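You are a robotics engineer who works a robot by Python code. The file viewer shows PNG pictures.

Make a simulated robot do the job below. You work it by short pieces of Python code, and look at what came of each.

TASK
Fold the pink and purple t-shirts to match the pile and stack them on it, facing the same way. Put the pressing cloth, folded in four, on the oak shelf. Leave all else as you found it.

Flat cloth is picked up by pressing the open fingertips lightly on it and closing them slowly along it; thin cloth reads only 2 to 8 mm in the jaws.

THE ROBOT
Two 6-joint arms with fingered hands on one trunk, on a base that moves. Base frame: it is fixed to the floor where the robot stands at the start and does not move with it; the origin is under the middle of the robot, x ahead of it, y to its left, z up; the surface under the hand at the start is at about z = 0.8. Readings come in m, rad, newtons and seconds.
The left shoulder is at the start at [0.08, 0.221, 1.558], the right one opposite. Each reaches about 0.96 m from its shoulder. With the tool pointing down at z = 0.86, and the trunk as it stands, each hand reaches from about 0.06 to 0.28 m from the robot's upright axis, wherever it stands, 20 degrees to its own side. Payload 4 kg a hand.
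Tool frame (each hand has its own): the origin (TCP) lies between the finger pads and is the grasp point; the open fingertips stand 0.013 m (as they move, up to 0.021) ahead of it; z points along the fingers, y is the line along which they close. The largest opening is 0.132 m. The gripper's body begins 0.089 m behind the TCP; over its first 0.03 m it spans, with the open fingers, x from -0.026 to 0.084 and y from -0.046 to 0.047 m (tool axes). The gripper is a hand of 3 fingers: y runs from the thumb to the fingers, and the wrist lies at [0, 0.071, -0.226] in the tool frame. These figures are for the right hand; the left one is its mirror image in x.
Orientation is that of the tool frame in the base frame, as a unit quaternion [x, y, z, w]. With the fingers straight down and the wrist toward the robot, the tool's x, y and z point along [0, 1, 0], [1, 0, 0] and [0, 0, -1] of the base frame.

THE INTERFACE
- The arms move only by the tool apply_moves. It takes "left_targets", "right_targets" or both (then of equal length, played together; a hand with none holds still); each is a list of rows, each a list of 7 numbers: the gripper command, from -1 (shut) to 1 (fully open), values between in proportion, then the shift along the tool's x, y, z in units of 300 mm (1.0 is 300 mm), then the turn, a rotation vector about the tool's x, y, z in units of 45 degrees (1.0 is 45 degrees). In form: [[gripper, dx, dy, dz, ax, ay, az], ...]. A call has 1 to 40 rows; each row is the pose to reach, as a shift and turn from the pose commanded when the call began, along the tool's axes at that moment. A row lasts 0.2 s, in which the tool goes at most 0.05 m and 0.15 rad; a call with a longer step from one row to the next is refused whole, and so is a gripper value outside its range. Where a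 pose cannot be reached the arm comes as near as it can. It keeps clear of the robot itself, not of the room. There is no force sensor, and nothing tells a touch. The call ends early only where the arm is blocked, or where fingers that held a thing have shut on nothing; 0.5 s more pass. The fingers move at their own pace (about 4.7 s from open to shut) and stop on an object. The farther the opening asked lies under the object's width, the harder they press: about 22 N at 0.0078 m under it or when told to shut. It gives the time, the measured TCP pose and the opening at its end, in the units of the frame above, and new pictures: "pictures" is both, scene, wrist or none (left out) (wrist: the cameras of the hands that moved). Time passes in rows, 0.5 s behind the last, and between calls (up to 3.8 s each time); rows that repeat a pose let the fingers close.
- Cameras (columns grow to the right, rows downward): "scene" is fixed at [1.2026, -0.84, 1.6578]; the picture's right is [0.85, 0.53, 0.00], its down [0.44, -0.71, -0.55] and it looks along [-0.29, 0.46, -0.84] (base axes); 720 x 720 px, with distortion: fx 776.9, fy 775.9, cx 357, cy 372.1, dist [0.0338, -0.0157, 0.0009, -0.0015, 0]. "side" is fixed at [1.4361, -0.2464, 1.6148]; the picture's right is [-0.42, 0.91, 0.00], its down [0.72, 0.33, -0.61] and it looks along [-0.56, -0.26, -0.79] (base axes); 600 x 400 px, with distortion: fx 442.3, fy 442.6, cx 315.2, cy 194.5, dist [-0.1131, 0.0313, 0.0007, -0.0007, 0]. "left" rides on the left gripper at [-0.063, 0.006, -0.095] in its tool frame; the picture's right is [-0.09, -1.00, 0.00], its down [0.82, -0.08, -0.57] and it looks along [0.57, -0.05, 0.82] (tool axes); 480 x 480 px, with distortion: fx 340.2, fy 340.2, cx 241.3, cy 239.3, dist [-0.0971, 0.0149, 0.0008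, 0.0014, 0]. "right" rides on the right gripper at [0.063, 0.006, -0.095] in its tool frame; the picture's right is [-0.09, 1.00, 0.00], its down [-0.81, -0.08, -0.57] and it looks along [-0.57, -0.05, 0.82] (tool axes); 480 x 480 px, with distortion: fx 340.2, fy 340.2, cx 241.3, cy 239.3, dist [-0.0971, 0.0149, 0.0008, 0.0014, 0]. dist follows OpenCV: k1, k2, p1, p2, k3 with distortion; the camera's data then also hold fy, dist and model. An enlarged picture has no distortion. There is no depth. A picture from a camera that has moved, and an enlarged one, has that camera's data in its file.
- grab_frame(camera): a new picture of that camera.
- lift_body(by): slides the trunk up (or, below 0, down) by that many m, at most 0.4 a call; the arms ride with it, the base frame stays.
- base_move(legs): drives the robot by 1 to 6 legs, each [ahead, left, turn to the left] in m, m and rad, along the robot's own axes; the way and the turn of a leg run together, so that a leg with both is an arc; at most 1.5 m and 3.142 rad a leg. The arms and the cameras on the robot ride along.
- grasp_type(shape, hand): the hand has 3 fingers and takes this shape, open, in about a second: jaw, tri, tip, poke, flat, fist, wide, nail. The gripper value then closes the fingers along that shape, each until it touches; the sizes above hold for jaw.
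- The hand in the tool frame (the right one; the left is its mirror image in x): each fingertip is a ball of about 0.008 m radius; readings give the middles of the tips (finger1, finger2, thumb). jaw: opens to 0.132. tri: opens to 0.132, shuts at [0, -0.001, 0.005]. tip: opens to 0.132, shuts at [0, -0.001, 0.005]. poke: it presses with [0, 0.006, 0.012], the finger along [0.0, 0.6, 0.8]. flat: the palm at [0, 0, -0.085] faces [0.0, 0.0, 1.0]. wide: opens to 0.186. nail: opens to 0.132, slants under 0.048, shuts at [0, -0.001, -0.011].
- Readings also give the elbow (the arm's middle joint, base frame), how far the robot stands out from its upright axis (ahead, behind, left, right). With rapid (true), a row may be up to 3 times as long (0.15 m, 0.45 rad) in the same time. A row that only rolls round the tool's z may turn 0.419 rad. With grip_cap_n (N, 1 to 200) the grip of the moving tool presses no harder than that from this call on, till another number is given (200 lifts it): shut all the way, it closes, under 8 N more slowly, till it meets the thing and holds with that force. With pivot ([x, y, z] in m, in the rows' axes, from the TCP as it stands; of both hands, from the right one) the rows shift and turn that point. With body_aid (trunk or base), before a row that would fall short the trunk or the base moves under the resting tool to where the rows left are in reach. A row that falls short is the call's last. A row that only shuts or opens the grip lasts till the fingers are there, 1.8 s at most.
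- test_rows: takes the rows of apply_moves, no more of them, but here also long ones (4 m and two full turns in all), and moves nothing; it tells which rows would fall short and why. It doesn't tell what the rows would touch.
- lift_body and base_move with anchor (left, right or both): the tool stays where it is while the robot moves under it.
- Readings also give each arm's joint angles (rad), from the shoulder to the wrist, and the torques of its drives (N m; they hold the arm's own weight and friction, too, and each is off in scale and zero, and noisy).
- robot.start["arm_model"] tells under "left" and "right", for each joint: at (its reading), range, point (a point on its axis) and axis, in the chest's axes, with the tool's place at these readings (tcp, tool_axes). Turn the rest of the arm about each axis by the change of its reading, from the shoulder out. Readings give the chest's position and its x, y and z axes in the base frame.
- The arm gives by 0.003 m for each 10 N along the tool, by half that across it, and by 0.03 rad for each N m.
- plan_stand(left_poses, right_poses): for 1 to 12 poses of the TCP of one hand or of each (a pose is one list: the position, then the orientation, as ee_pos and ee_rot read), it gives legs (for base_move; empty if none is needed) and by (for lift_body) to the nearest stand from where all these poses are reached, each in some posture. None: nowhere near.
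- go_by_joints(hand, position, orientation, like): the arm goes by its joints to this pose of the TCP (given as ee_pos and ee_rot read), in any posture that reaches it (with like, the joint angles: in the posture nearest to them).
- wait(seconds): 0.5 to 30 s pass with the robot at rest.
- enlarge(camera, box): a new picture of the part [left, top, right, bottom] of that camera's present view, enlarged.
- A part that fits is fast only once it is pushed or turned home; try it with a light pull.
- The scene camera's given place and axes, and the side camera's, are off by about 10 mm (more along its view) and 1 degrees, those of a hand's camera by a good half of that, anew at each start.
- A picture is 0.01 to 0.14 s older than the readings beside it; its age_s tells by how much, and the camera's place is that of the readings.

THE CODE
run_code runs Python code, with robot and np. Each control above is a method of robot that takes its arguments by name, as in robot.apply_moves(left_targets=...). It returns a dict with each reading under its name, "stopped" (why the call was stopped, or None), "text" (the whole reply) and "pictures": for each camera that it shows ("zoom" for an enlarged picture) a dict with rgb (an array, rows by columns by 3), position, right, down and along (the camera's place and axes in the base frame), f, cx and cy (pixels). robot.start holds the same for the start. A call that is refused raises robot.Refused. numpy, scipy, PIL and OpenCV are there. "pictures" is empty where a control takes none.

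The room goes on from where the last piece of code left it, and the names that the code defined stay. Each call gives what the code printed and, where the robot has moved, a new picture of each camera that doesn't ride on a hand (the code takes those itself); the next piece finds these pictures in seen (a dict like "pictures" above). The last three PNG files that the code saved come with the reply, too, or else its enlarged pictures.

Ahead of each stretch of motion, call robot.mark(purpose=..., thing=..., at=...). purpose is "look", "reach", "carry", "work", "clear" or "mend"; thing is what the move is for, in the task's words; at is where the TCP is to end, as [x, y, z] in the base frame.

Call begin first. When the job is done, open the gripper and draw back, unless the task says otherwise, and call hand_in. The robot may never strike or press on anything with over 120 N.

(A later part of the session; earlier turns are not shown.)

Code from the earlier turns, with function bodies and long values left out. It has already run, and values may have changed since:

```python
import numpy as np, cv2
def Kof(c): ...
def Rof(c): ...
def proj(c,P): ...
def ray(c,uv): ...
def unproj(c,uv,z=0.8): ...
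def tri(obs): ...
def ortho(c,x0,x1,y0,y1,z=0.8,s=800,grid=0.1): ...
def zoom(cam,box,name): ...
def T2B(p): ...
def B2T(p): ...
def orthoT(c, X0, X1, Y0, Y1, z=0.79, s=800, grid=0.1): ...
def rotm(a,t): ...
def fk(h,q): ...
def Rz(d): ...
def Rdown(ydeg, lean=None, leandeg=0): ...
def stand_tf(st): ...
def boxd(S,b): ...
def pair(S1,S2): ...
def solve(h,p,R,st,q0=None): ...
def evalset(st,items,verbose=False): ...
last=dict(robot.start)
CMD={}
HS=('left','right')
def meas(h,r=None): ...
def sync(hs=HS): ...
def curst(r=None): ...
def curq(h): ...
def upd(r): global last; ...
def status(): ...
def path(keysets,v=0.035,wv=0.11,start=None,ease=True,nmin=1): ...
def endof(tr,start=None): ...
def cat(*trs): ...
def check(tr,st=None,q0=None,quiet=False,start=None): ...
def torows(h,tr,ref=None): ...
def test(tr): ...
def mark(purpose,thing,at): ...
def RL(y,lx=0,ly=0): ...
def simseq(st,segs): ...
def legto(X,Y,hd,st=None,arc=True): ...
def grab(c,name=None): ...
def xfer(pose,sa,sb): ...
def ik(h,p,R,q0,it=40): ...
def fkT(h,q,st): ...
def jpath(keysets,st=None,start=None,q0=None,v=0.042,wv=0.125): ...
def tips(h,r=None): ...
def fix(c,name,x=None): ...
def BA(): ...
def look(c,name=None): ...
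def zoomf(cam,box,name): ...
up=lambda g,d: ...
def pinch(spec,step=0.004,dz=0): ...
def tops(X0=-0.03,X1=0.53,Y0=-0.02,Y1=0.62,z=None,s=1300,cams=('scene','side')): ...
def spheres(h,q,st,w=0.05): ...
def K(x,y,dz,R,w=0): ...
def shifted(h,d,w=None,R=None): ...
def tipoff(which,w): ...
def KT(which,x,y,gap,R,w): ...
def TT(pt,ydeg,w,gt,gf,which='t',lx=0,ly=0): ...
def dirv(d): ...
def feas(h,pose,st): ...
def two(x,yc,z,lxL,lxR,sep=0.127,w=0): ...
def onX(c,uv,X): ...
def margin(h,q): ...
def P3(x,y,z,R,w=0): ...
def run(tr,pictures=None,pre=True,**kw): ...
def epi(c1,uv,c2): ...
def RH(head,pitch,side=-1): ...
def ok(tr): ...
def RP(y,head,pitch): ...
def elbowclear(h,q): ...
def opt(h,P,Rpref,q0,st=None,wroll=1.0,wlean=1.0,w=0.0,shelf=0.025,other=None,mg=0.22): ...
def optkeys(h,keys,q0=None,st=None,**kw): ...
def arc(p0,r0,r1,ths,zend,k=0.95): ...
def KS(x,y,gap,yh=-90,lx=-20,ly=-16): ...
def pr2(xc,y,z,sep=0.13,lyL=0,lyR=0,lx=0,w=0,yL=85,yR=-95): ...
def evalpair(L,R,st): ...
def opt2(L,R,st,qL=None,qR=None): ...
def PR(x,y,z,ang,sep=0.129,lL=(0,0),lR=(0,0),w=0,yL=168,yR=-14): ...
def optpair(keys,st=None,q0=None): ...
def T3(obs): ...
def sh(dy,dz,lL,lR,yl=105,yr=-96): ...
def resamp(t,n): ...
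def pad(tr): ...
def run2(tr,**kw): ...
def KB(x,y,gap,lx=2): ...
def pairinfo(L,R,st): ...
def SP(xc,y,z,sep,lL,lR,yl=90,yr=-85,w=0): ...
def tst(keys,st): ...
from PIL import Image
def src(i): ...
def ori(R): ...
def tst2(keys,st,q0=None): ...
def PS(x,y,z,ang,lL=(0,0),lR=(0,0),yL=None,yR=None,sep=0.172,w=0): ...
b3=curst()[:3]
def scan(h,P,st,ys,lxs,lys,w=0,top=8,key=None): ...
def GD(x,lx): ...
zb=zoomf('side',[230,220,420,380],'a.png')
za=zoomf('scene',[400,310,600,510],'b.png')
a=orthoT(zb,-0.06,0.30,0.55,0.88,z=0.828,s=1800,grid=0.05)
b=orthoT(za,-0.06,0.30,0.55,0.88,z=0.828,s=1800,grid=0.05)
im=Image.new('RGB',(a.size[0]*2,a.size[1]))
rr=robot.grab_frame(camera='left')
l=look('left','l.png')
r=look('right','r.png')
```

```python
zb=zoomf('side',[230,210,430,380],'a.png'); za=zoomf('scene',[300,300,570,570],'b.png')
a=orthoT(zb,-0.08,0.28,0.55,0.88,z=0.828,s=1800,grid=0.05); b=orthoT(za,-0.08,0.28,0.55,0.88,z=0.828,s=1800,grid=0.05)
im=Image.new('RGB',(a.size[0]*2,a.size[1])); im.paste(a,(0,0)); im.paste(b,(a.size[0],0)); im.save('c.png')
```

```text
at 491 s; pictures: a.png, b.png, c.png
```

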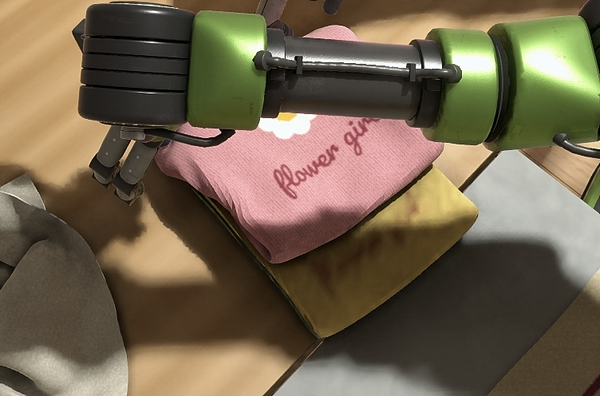

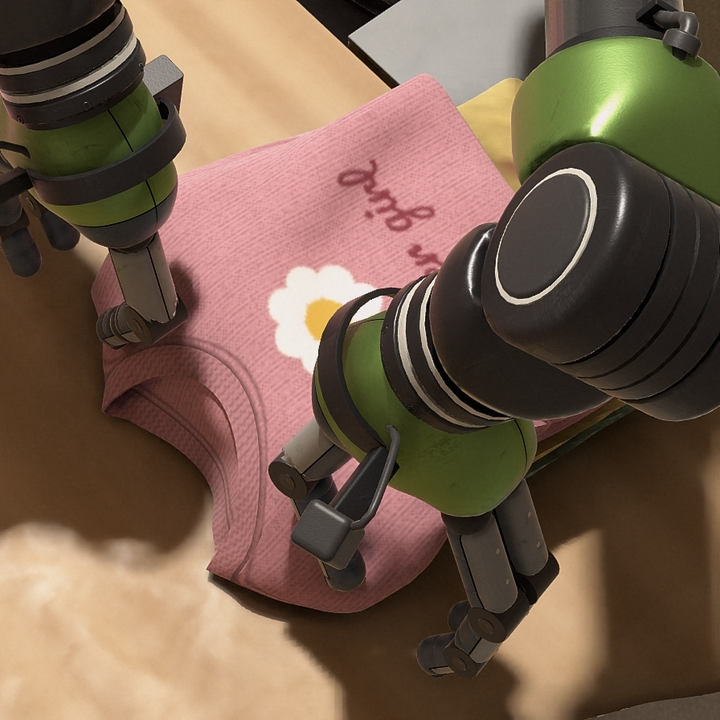

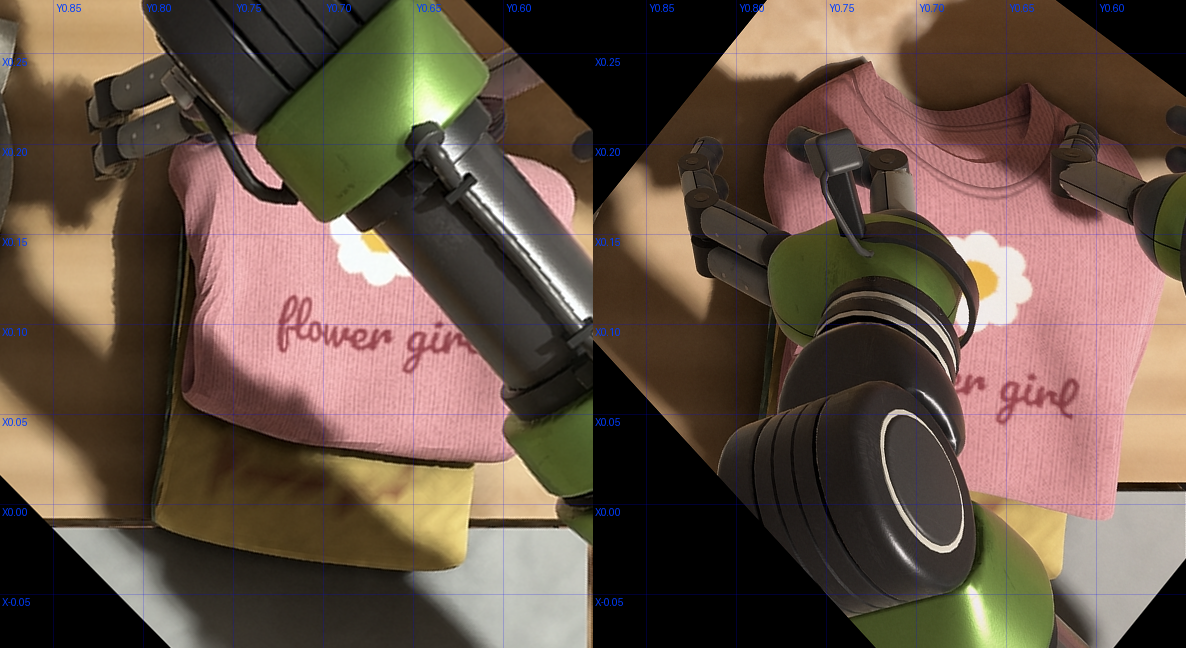

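```python
print('R corner',T3([(r,(255,218)),(za,(94,292))]))
print('R tip',T3([(r,(127,154)),(za,(105,412))]))
print('L tip',T3([(l,(463,178)),(za,(208,570))]))
print('L neck base',T3([(l,(435,180)),(za,(232,583))]))
print('yellow front right corner',T3([(zb,(478,212)),(za,(520,80))]))
zl=zoomf('left',[180,120,480,420],'a.png'); zr=zoomf('right',[60,120,360,420],'b.png'); zs=zoomf('scene',[360,450,480,550],'c.png')
```

```text
R corner ([0.192, 0.5773, 0.804], [0.0014, 0.0014])
R tip ([0.2293, 0.631, 0.806], [0.0023, 0.0023])
L tip ([0.242, 0.7229, 0.8108], [0.0013, 0.0013])
L neck base ([0.2376, 0.734, 0.8121], [0.0007, 0.0007])
yellow front right corner ([-0.035, 0.6294, 0.8377], [0.0, 0.0])
at 491 s; pictures: a.png, b.png, c.png
```

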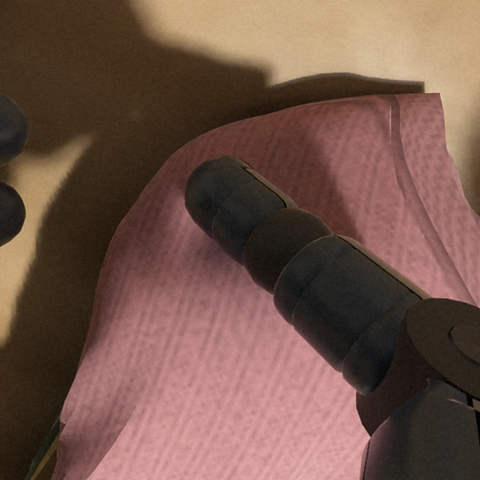

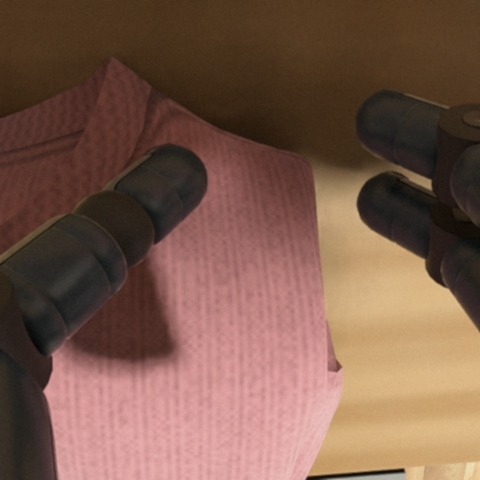

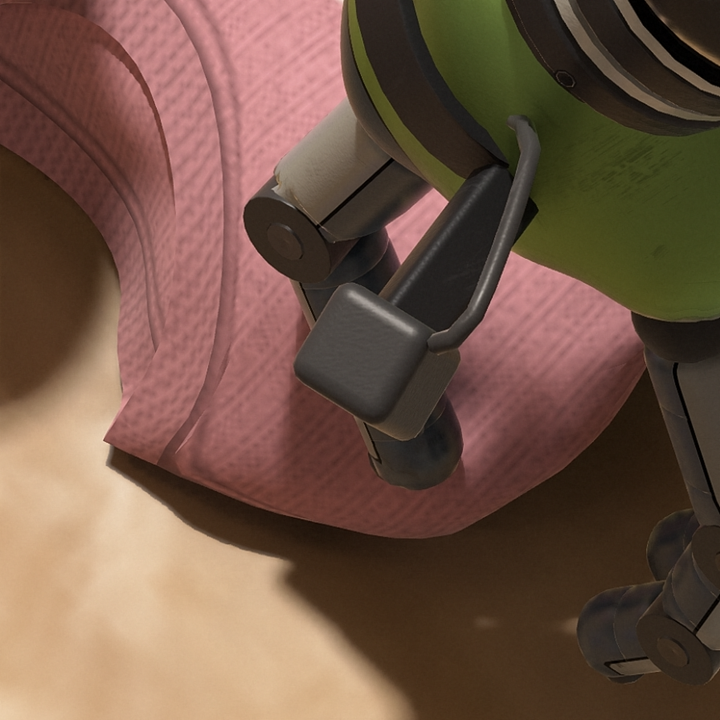

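```python
for dz in (0,-0.015,-0.03):
    st=(*b3,1.385+dz); out=[]
    for lx in (0,-6,-12,-18):
        o=[]
        for x in (0.205,0.235):
            o.append(feas('right',TT((x,0.610),-100,0.036,0.003,0.001,'t',lx=lx),st))
        for x in (0.228,0.258):
            o.append(feas('left',TT((x,0.748),104,0.036,0.003,0.001,'t',lx=lx),st))
        print(dz,lx,o)
```

```text
0 0 ['0.49/5', 'X2', '0.25/4', 'X2']
0 -6 ['0.40/5', '0.29/2', '0.25/4', '0.34/4']
0 -12 ['0.31/5', '0.39/2', '0.27/4', '0.34/4']
0 -18 ['0.23/5', '0.30/5', '0.31/4', '0.37/4']
-0.015 0 ['0.45/5', '0.37/2', '0.20/4', '0.33/4']
-0.015 -6 ['0.37/5', '0.47/5', '0.20/4', '0.29/4']
-0.015 -12 ['0.31/5', '0.38/5', '0.23/4', '0.30/4']
-0.015 -18 ['0.24/5', '0.30/5', '0.27/4', '0.33/4']
-0.03 0 ['0.42/5', '0.51/2', '0.15/4', '0.26/4']
-0.03 -6 ['0.36/5', '0.44/5', '0.17/4', '0.24/4']
-0.03 -12 ['0.30/5', '0.37/5', '0.19/4', '0.26/4']
-0.03 -18 ['0.25/5', '0.30/5', '0.24/4', '0.29/4']
at 491 s; pictures: none, as the robot has not moved
```

```python
gR=TT((0.206,0.611),-100,0.036,0.003,0.0012,'t',lx=-3); gL=TT((0.228,0.748),104,0.036,0.003,0.0012,'t',lx=0)
gR2=TT((0.236,0.611),-100,0.036,0.003,0.0012,'t',lx=-8); gL2=TT((0.254,0.752),104,0.036,0.003,0.0012,'t',lx=-6)
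pl,Rl,_=CMD['left']
t1=path({'left':[(pl+np.array([0.014,-0.01,0.004]),RL(103,-5,-8),0.036),up(gL,0.022),gL],'right':[(up(gR,0.026)),up(gR,0.016),gR]},v=0.014)
t2=path({'left':[gL2],'right':[gR2]},start=endof(t1),v=0.012)
if ok(cat(t1,t2)):
    mark('mend','pink t-shirt, shoulders',tuple(gR2[0])); run(t1); status()
    e=[(meas(h)[0]-CMD[h][0])[2] for h in HS]
    look('left','l.png'); look('right','r.png'); zoomf('scene',[300,300,570,570],'a.png')
```

```text
n 12 err 0.000(6,left) shelf 0.117(0,right) pair 0.065(5,) wall 0.253(5,left) table 0.028(6,left) lim 0.157(2,l4) dq 0.182(3,left)
left pos [0.2212 0.7738 0.8148] err [-0.5  0.5 -0.8] rot err 0.4 w 0.037 q [ 0.55  0.72  0.71  0.62 -1.77  1.09]
right pos [0.2008 0.5851 0.8158] err [-0.5 -0.4 -0.1] rot err 0.4 w 0.0372 q [-0.8   0.77  0.62  0.32 -0.74  2.56]
stand [-0.275  0.193 11.623  1.385] t 493.3
at 493 s; pictures: scene, side, l.png, r.png, a.png
```

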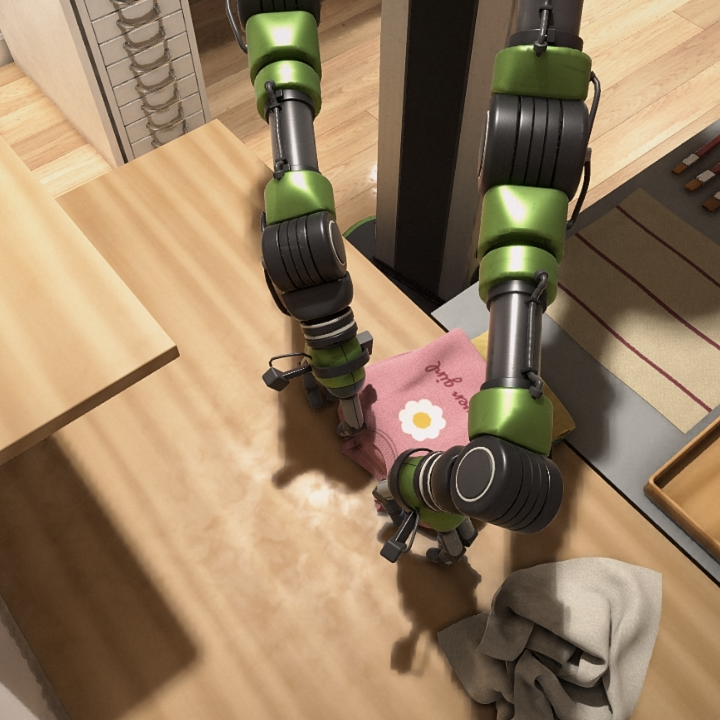

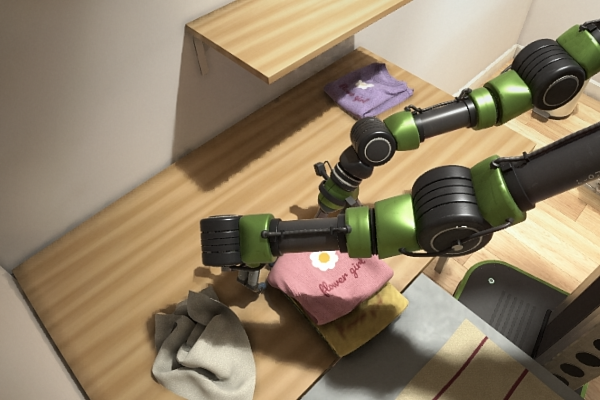

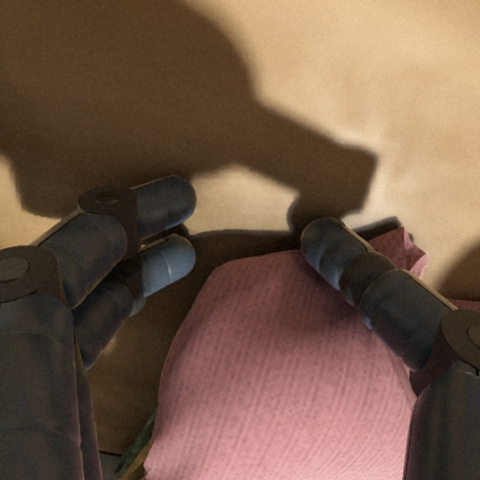

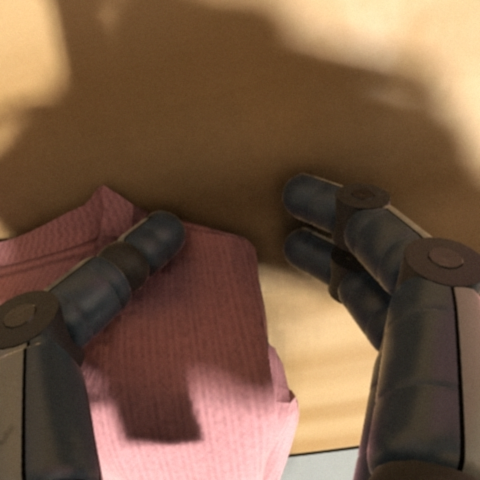

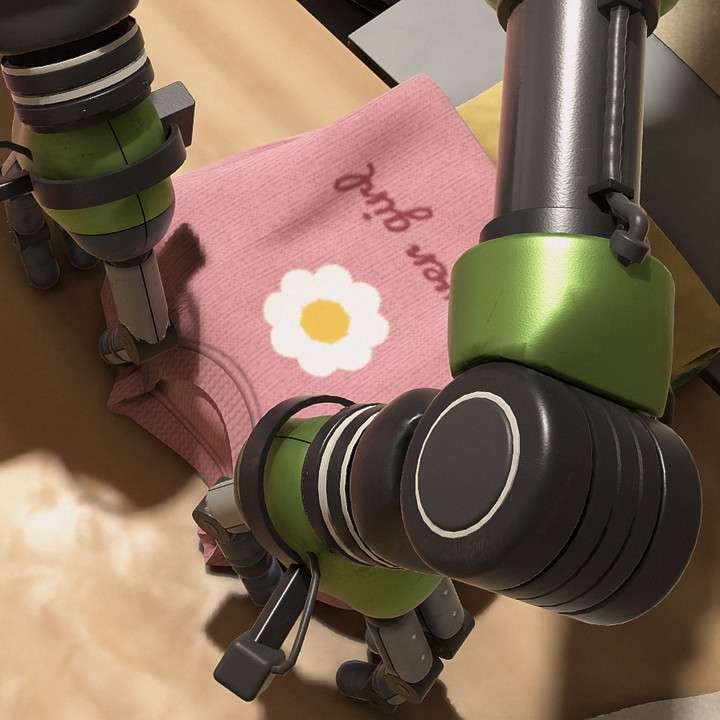

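```python
gR=TT((0.198,0.611),-100,0.036,0.0015,0.0035,'t',lx=-2); gL=TT((0.224,0.722),86,0.036,0.0006,0.004,'t',lx=0)
gR2=TT((0.233,0.611),-100,0.036,0.0015,0.0035,'t',lx=-8); gL2=TT((0.262,0.724),90,0.036,0.0006,0.004,'t',lx=-6)
print(feas('left',gL,curst()),feas('left',gL2,curst()))
pl,Rl,_=CMD['left']; pr,Rr,_=CMD['right']
t1=path({'left':[(pl+np.array([0.008,-0.004,0.02]),RL(97,0,0),0.036),(gL[0]+np.array([0.004,0,0.02]),gL[1],0.036),gL],'right':[(pr+np.array([0,0,0.011]),Rr,0.036),up(gR,0.011),gR]},v=0.014)
t2=path({'left':[gL2],'right':[gR2]},start=endof(t1),v=0.012)
if ok(cat(t1,t2)):
    run(t1); status()
    look('left','l.png'); look('right','r.png')
```

```text
0.13/4 0.26/4
n 12 err 0.008(11,right) shelf 0.135(11,right) pair 0.034(6,) wall 0.253(0,left) table 0.024(11,left) lim 0.081(4,l4) dq 0.164(8,right)
right hand would fall short: row 10, 11, 12 (row 10: the arm is stretched; short by 0.005 m and 0.017 rad; the last pose is in reach with the trunk moved by -0.05 m; with body_aid the robot looks for a place from which the rows are in reach)
left fingertips at the last pose, as now bent (base frame): [[1.086, -0.575, 0.815], [1.094, -0.552, 0.812], [1.04, -0.546, 0.809]]
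right fingertips at the la
at 493 s; pictures: scene, side
```

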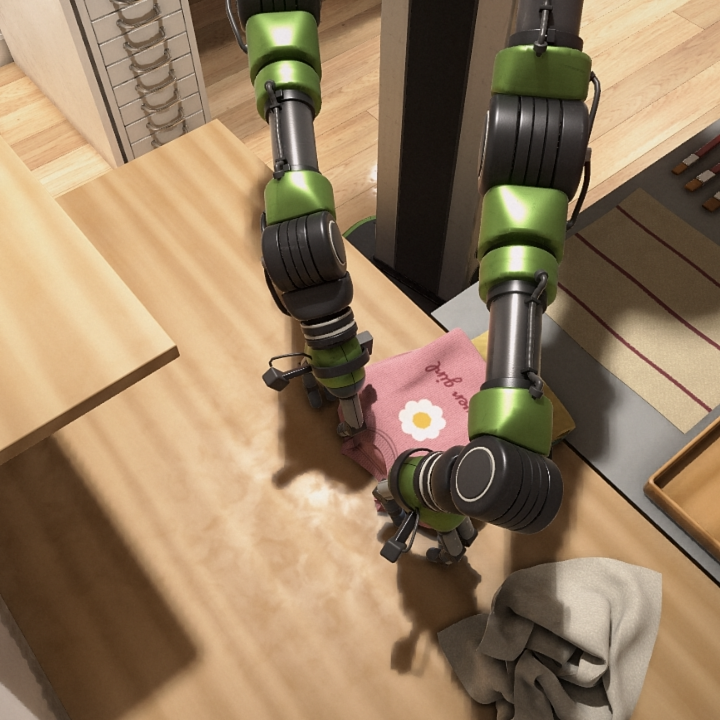

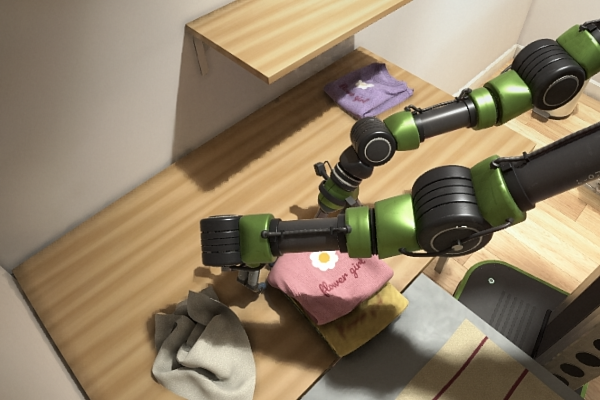

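```python
gR=TT((0.198,0.611),-100,0.036,0.0015,0.0015,'t',lx=-2)
gR2=TT((0.233,0.603),-100,0.036,0.0015,0.0015,'t',lx=-12); gL2=TT((0.262,0.716),90,0.036,0.0006,0.004,'t',lx=-6)
t1=path({'left':[(pl+np.array([0.008,-0.004,0.02]),RL(97,0,0),0.036),(gL[0]+np.array([0.004,0,0.02]),gL[1],0.036),gL],'right':[(pr+np.array([0,0,0.011]),Rr,0.036),up(gR,0.011),gR]},v=0.014)
t2=path({'left':[gL2],'right':[gR2]},start=endof(t1),v=0.012)
if ok(cat(t1,t2)):
    run(t1); status()
    look('left','l.png'); look('right','r.png')
```

```text
n 13 err 0.000(6,right) shelf 0.140(2,right) pair 0.035(6,) wall 0.253(0,left) table 0.024(12,left) lim 0.081(4,l4) dq 0.110(3,left)
left pos [0.226  0.7472 0.817 ] err [ 0.2 -0.4  1.2] rot err 0.2 w 0.0359 q [ 0.47  0.66  0.83  0.47 -1.9   0.9 ]
right pos [0.1935 0.584  0.8162] err [ 0.2 -1.5  1. ] rot err 0.3 w 0.0372 q [-0.81  0.78  0.6   0.31 -0.76  2.58]
stand [-0.275  0.193 11.623  1.385] t 495.3
at 495 s; pictures: scene, side, l.png, r.png
```

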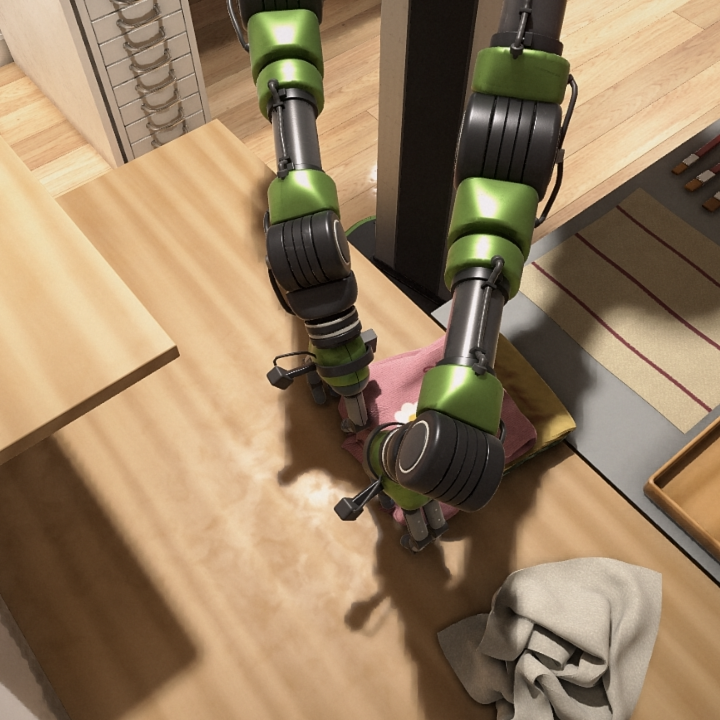

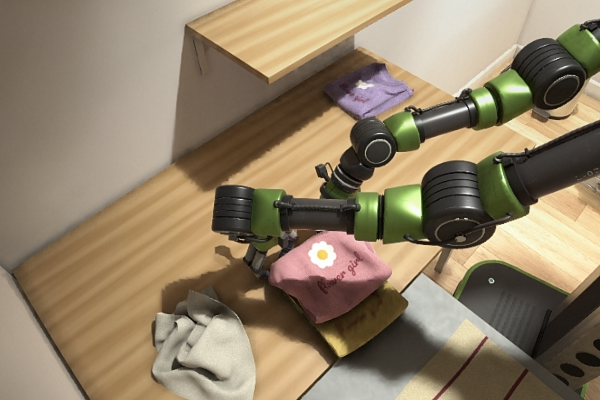

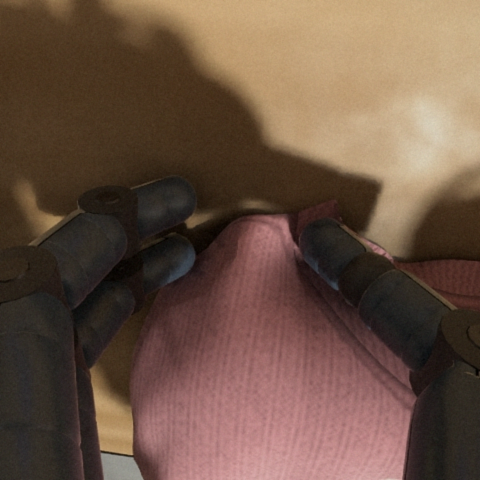

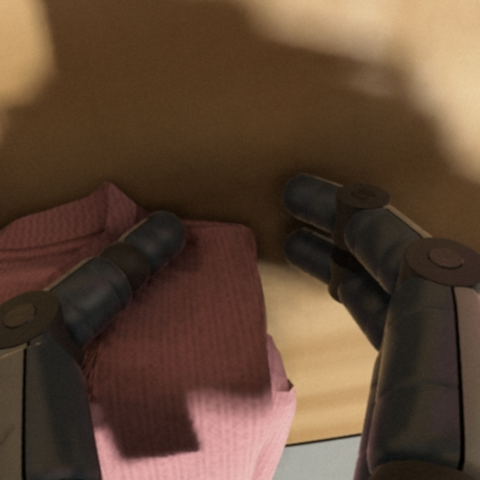

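```python
run(t2); status()
l=look('left','l.png'); r=look('right','r.png'); za=zoomf('scene',[280,300,600,620],'a.png')
```

```text
left pos [0.26   0.7418 0.8176] err [-1.6  0.4  1.2] rot err 0.5 w 0.037 q [ 0.44  0.67  0.82  0.53 -1.78  0.92]
right pos [0.227  0.5785 0.8173] err [-0.7  0.7  1.2] rot err 0.3 w 0.0363 q [-0.82  0.84  0.49  0.12 -0.67  2.61]
stand [-0.275  0.193 11.623  1.385] t 497.2
at 497 s; pictures: scene, side, l.png, r.png, a.png
```

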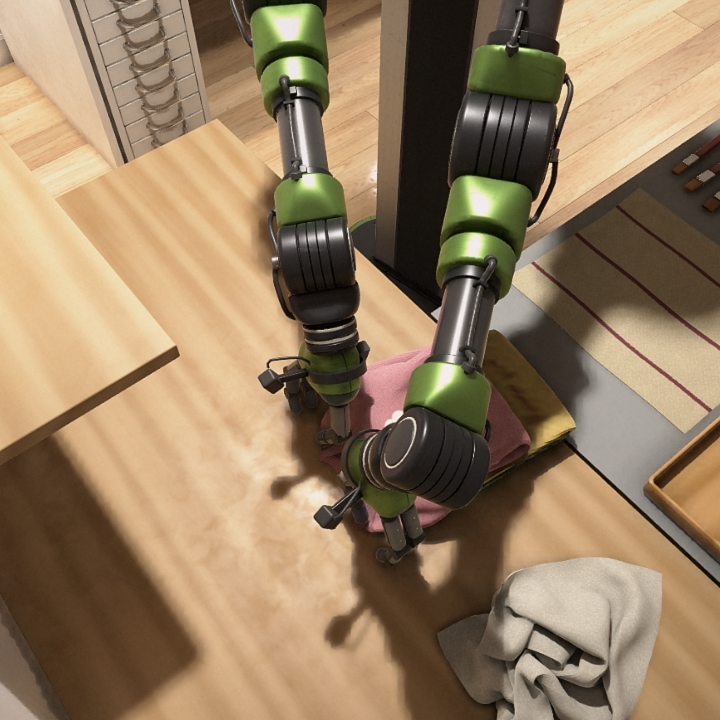

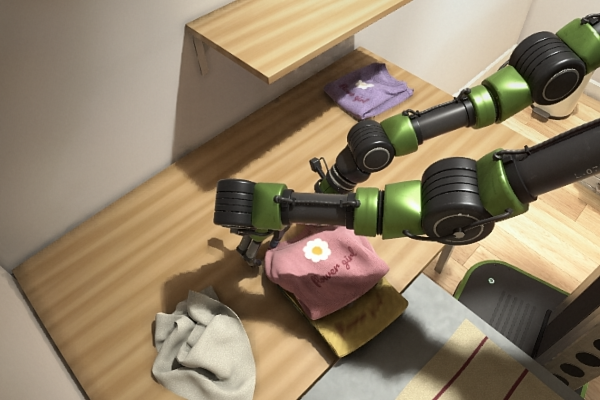

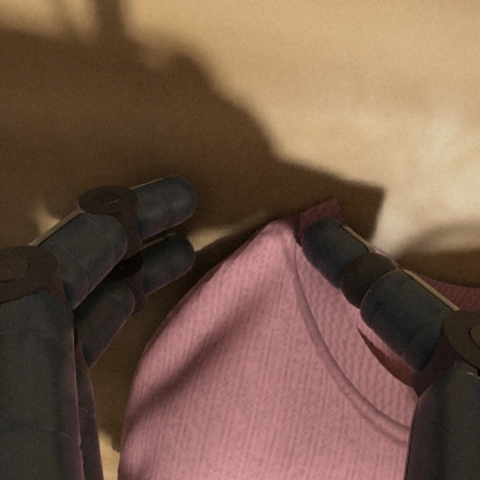

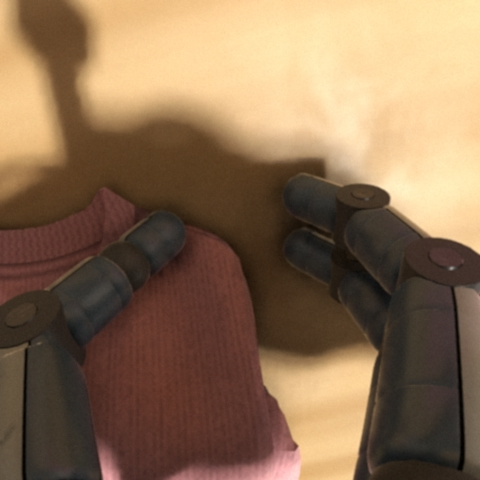

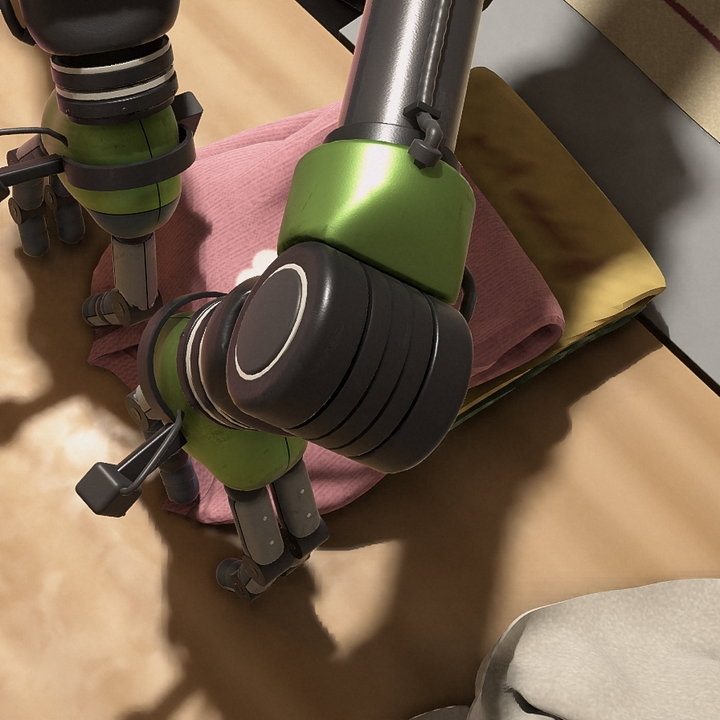

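```python
def side2(ims,name='c.png'):
    W=sum(i.size[0] for i in ims); im=Image.new('RGB',(W,max(i.size[1] for i in ims))); x=0
    for i in ims: im.paste(i,(x,0)); x+=i.size[0]
    im.save(name)
def gam(im,g=0.6): return Image.fromarray(((np.array(im.convert('RGB'))/255.)**g*255).astype(np.uint8))
side2([gam(orthoT(l,0.12,0.30,0.68,0.84,z=0.81,s=3200,grid=0.02)),gam(orthoT(r,0.12,0.30,0.52,0.68,z=0.807,s=3200,grid=0.02))])
zb=zoomf('side',[230,210,350,310],'b.png')
print(B2T(unproj(za,[(665,290),(655,345),(480,68)],0.83)).round(3))
```

```text
[[-0.012  0.794  0.83 ]
 [ 0.017  0.814  0.83 ]
 [-0.038  0.625  0.83 ]]
at 497 s; pictures: c.png, b.png
```

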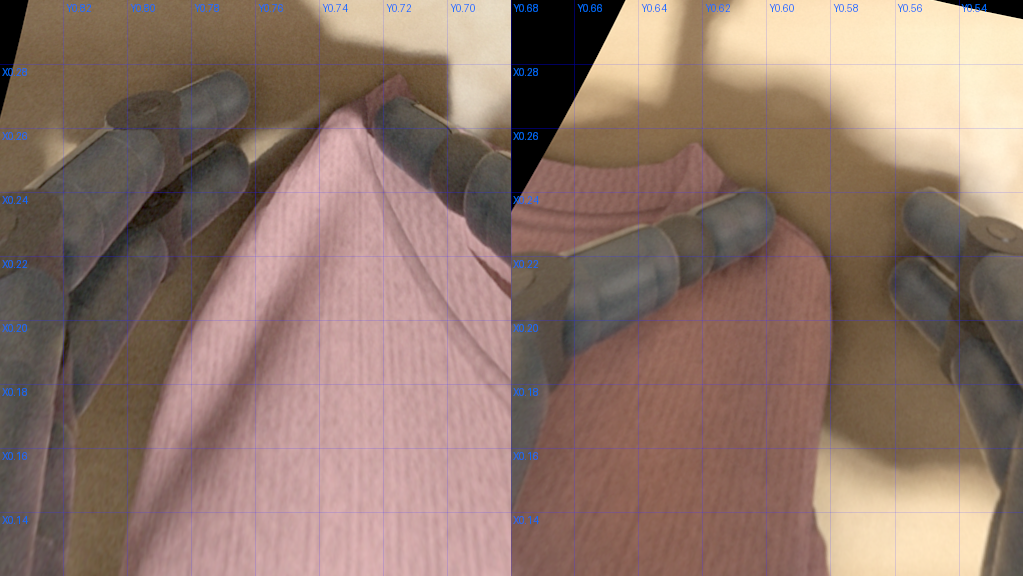

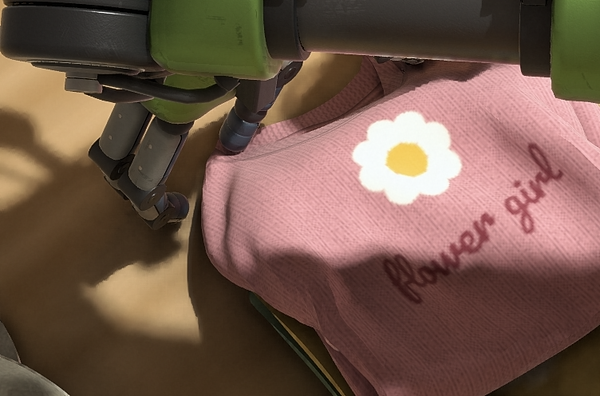

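```python
gR=TT((0.214,0.613),-96,0.036,0.0025,0.001,'t',lx=-7); gL=TT((0.234,0.729),94,0.04,0.003,0.001,'t',lx=-2)
pl,Rl,_=CMD['left']; pr,Rr,_=CMD['right']
t1=path({'left':[(pl+np.array([0,0.003,0.022]),Rl,0.038),up(gL,0.026),gL],'right':[(pr+np.array([-0.002,0.001,0.014]),Rr,0.036),up(gR,0.02),gR]},v=0.014)
if ok(t1):
    run(t1); status()
    look('left','l0.png')
    if max((meas(h)[0]-CMD[h][0])[2] for h in HS)<0.004:
        run(pinch({'left':-0.8,'right':-0.8}),grip_cap_n=18); status()
    look('left','l.png'); look('right','r.png')
```

```text
n 8 err 0.000(6,right) shelf 0.139(4,right) pair 0.037(0,) wall 0.269(5,left) table 0.028(7,left) lim 0.112(4,l4) dq 0.076(6,right)
left pos [0.231  0.757  0.8153] err [-0.9  0.  -0.4] rot err 0.4 w 0.0391 q [ 0.51  0.73  0.7   0.58 -1.83  0.95]
right pos [0.2108 0.5873 0.817 ] err [0.  0.1 1.1] rot err 0.4 w 0.037 q [-0.81  0.81  0.55  0.31 -0.72  2.47]
stand [-0.275  0.193 11.623  1.385] t 499.9
left pos [0.232  0.7433 0.8144] err [-0.9  0.7 -1.3] rot err 0.4 w 0.0107 q [ 0.5   0.68  0.78  0.6  -1.84  0.99]
right pos [0.2122 0.5997 0.8158] err [ 0.  -0.3 -0.1] rot err 0.4 w 0.0046 q [-0.82  0.95  0.26  0.36 -0.58  2.4 ]
stand [-0.275  0.193 11.623  1.385] t 502.9
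at 503 s; pictures: scene, side, l0.png, l.png, r.png
```

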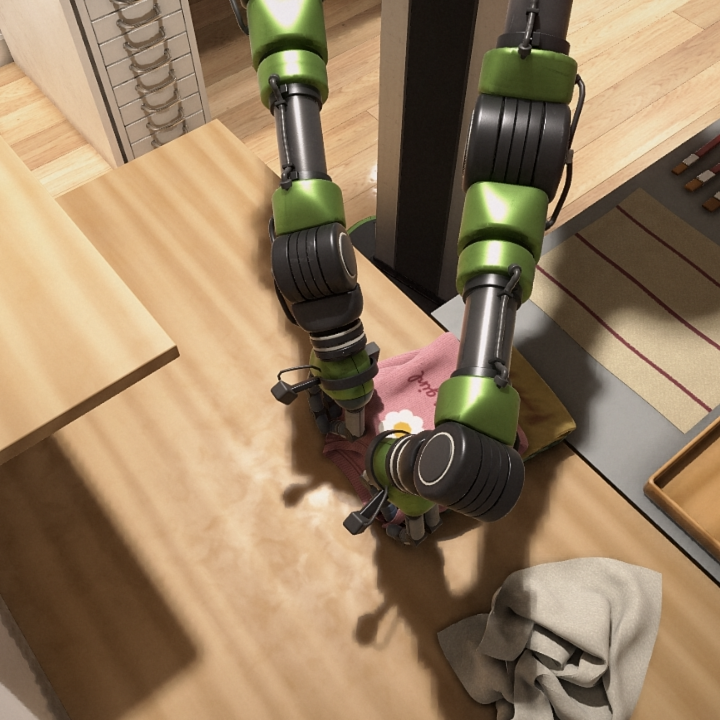

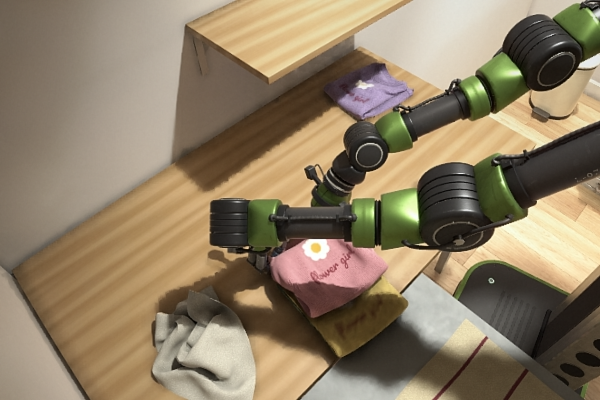

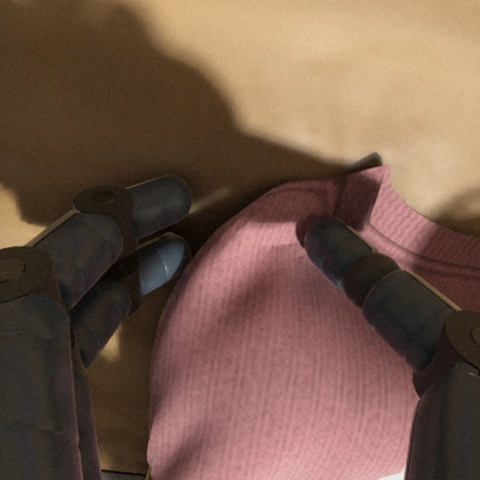

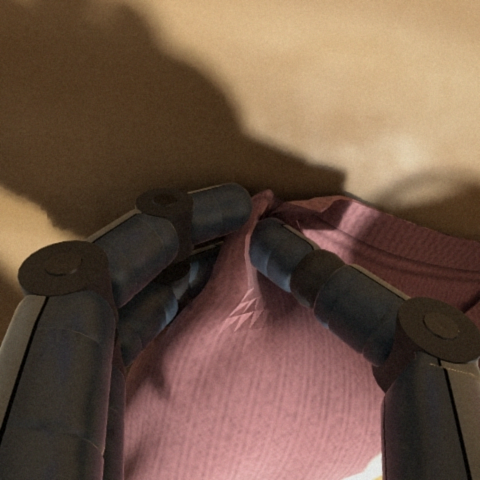

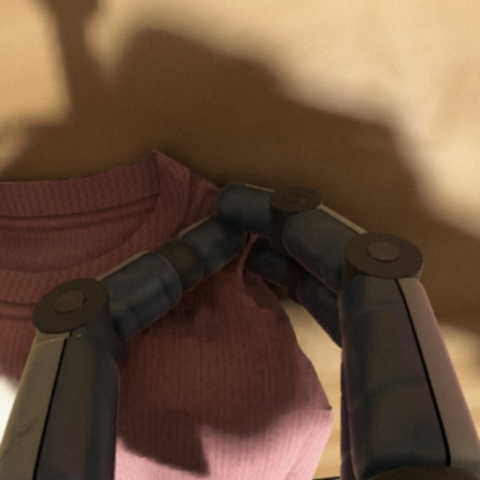

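```python
pl,Rl,_=CMD['left']; pr,Rr,_=CMD['right']
ks=optpair([(P3(0.228,0.750,0.86,RL(96,-5,-4)),P3(0.212,0.597,0.86,RL(-95,-8,-2))),(P3(0.205,0.762,0.925,RL(100,-14,-12)),P3(0.195,0.598,0.925,RL(-92,-12,-6)))])
tr=path(ks,v=0.022)
if ok(tr):
    mark('carry','pink t-shirt, back to the table',(0.11,0.45,0.83)); run(tr); status()
    look('left','l.png'); look('right','r.png'); zoomf('scene',[280,300,600,620],'a.png')
```

```text
dev ['12/0', '12/0'] [ 0.55  0.3   1.67  0.62 -1.79  1.16] [-0.84  0.62  1.15  0.26 -0.98  2.51]
n 8 err 0.000(0,right) shelf 0.117(7,right) pair 0.033(0,) wall 0.286(0,left) table 0.031(0,right) lim 0.171(1,l4) dq 0.310(1,right)
left pos [0.2045 0.7619 0.9244] err [-0.5 -0.1 -0.6] rot err 0.4 w 0.0101 q [ 0.55  0.3   1.69  0.62 -1.8   1.18]
right pos [0.1946 0.5972 0.9255] err [-0.4 -0.8  0.5] rot err 0.4 w 0.0038 q [-0.83  0.62  1.17  0.26 -1.    2.51]
stand [-0.275  0.193 11.623  1.384] t 505.1
at 505 s; pictures: scene, side, l.png, r.png, a.png
```

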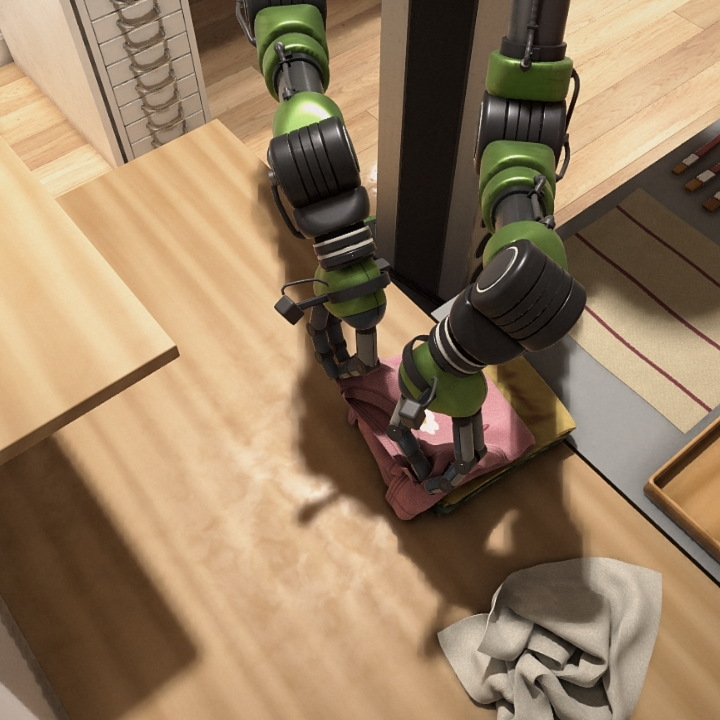

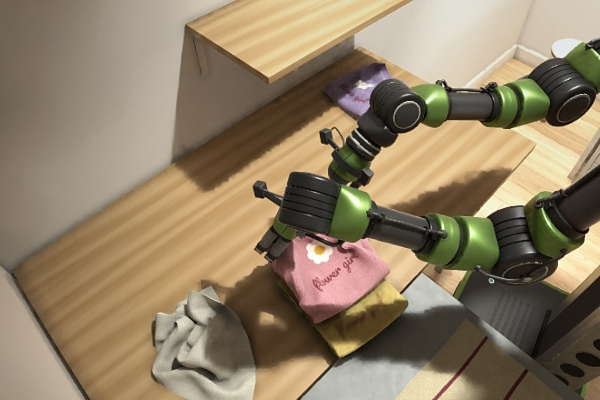

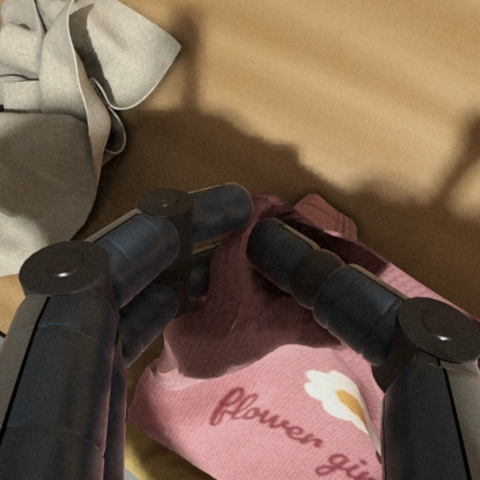

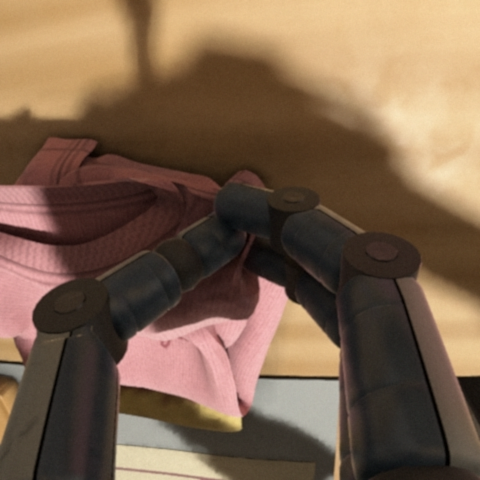

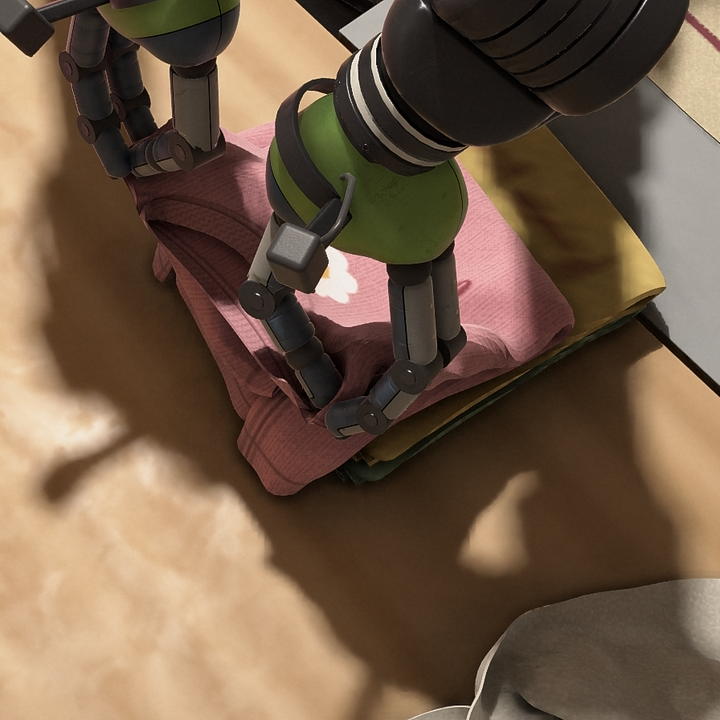

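```python
ks=optpair([(P3(0.178,0.764,0.99,RL(104,-30,-20)),P3(0.172,0.598,0.99,RL(-90,-20,-10))),(P3(0.175,0.762,1.065,RL(105,-45,-25)),P3(0.168,0.596,1.065,RL(-90,-30,-15)))])
tr=path(ks,v=0.03)
if ok(tr):
    run(tr)
    r=upd(robot.lift_body(by=0.198)); sync()
    for h in HS: CMD[h]=(*CMD[h][:2],0)
    status(); zoomf('scene',[250,200,620,570],'a.png'); zoomf('side',[200,130,440,370],'b.png')
```

```text
dev ['5/0', '0/0'] [ 0.72  0.19  2.08  0.91 -1.79  1.04] [-0.94  0.52  1.64  0.03 -1.09  2.52]
n 7 err 0.000(6,left) shelf 0.118(0,right) pair 0.037(3,) wall 0.341(1,left) table 0.132(0,left) lim 0.210(1,l4) dq 0.108(2,right)
left pos [0.1745 0.7616 1.2618] err [0. 0. 0.] rot err 0.0 w 0.0099 q [ 0.71  0.18  2.1   0.91 -1.79  1.04]
right pos [0.1673 0.5949 1.2625] err [0. 0. 0.] rot err 0.0 w 0.0038 q [-0.94  0.51  1.65  0.04 -1.1   2.51]
stand [-0.275  0.193 11.623  1.583] t 510.1
at 511 s; pictures: scene, side, a.png, b.png
```

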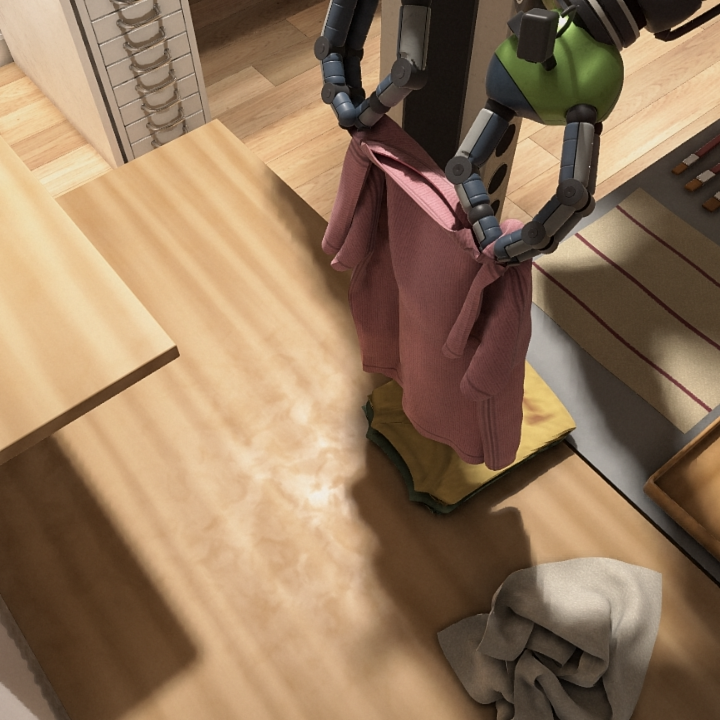

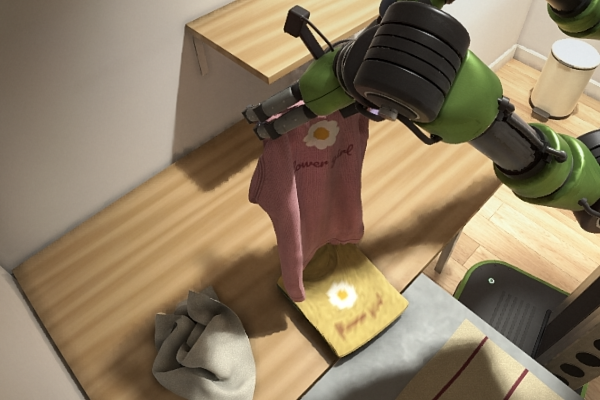

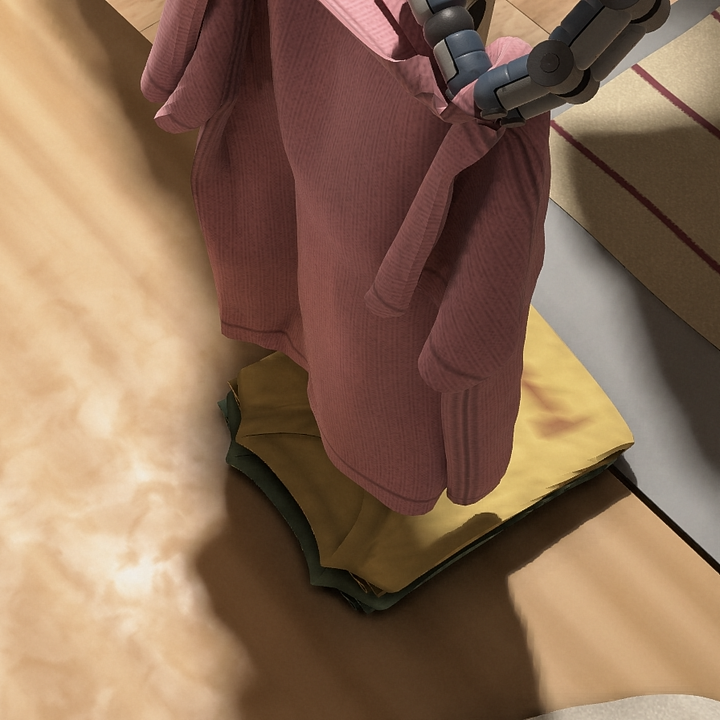

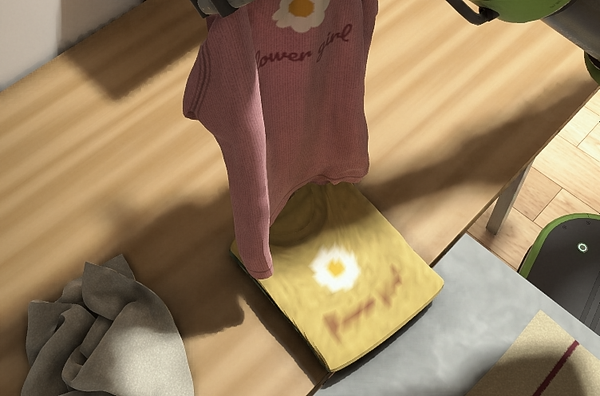

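```python
za=zoomf('scene',[250,200,620,570],'a.png'); zb=zoomf('side',[200,130,440,370],'b.png')
print('L low',T3([(za,(465,505)),(zb,(262,277))])); print('R low',T3([(za,(222,335)),(zb,(366,180))]))
l=look('left','l.png'); r=look('right','r.png')
q=(curq('left'),curq('right')); st=curst()
def PS(x,y,z,ang,lL=(0,0),lR=(0,0),yL=None,yR=None,sep=0.17,w=0):
    d=np.r_[dirv(90+ang),0]*sep/2; c=np.array([x,y,z])
    return (c+d,RL(90+ang if yL is None else yL,*lL),w),(c-d,RL(-90+ang if yR is None else yR,*lR),w)
carry=[PS(0.18,0.50,1.265,-28,(-52,-8),(-28,-20),85,-100),PS(0.19,0.28,1.25,-62,(-45,15),(-12,-28),55,-112),PS(0.2,0.08,1.225,-90,(-32,20),(2,-32),35,-120)]
q=tst2(carry,st,q)
lay=[PS(0.2,0.09,1.185,-90,(-30,20),(0,-30),35,-120),PS(0.2,0.2,1.08,-90,(-26,12),(-2,-12),30,-128),PS(0.2,0.33,0.955,-90,(-20,5),(-5,-5),25,-132),PS(0.2,0.41,0.89,-90,(-20,5),(-8,-5),22,-135)]
q=tst2(lay,st,q)
```

```text
L low ([0.1132, 0.7724, 0.8569], [0.0071, 0.0071])
R low ([0.1309, 0.5666, 0.8117], [0.0065, 0.0065])
[-0.275, 0.193, 11.623, 1.583]
    ((92, -53, -13), (-95, -29, -22), '')
    ((62, -48, 19), (-105, 9, -37), '')
    ((40, -34, 23), (-128, 4, -40), '')
    [-0.66  0.48  1.66  0.69 -1.79  1.13] [ 0.61 -0.22  2.35  1.41 -1.79  2.5 ]
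[-0.275, 0.193, 11.623, 1.583]
    ((39, -31, 22), (-123, 2, -32), '')
    ((35, -29, 13), (-128, -2, -12), '')
    ((27, -20, 5), (-122, -2, -12), '')
    ((24, -20, 5), (-123, -2, -17), '')
    [-0.14  0.46  0.79  0.3  -1.59  0.21] [-0.72  0.03  1.29  0.43 -0.39  2.78]
at 513 s; pictures: b.png, l.png, r.png
```

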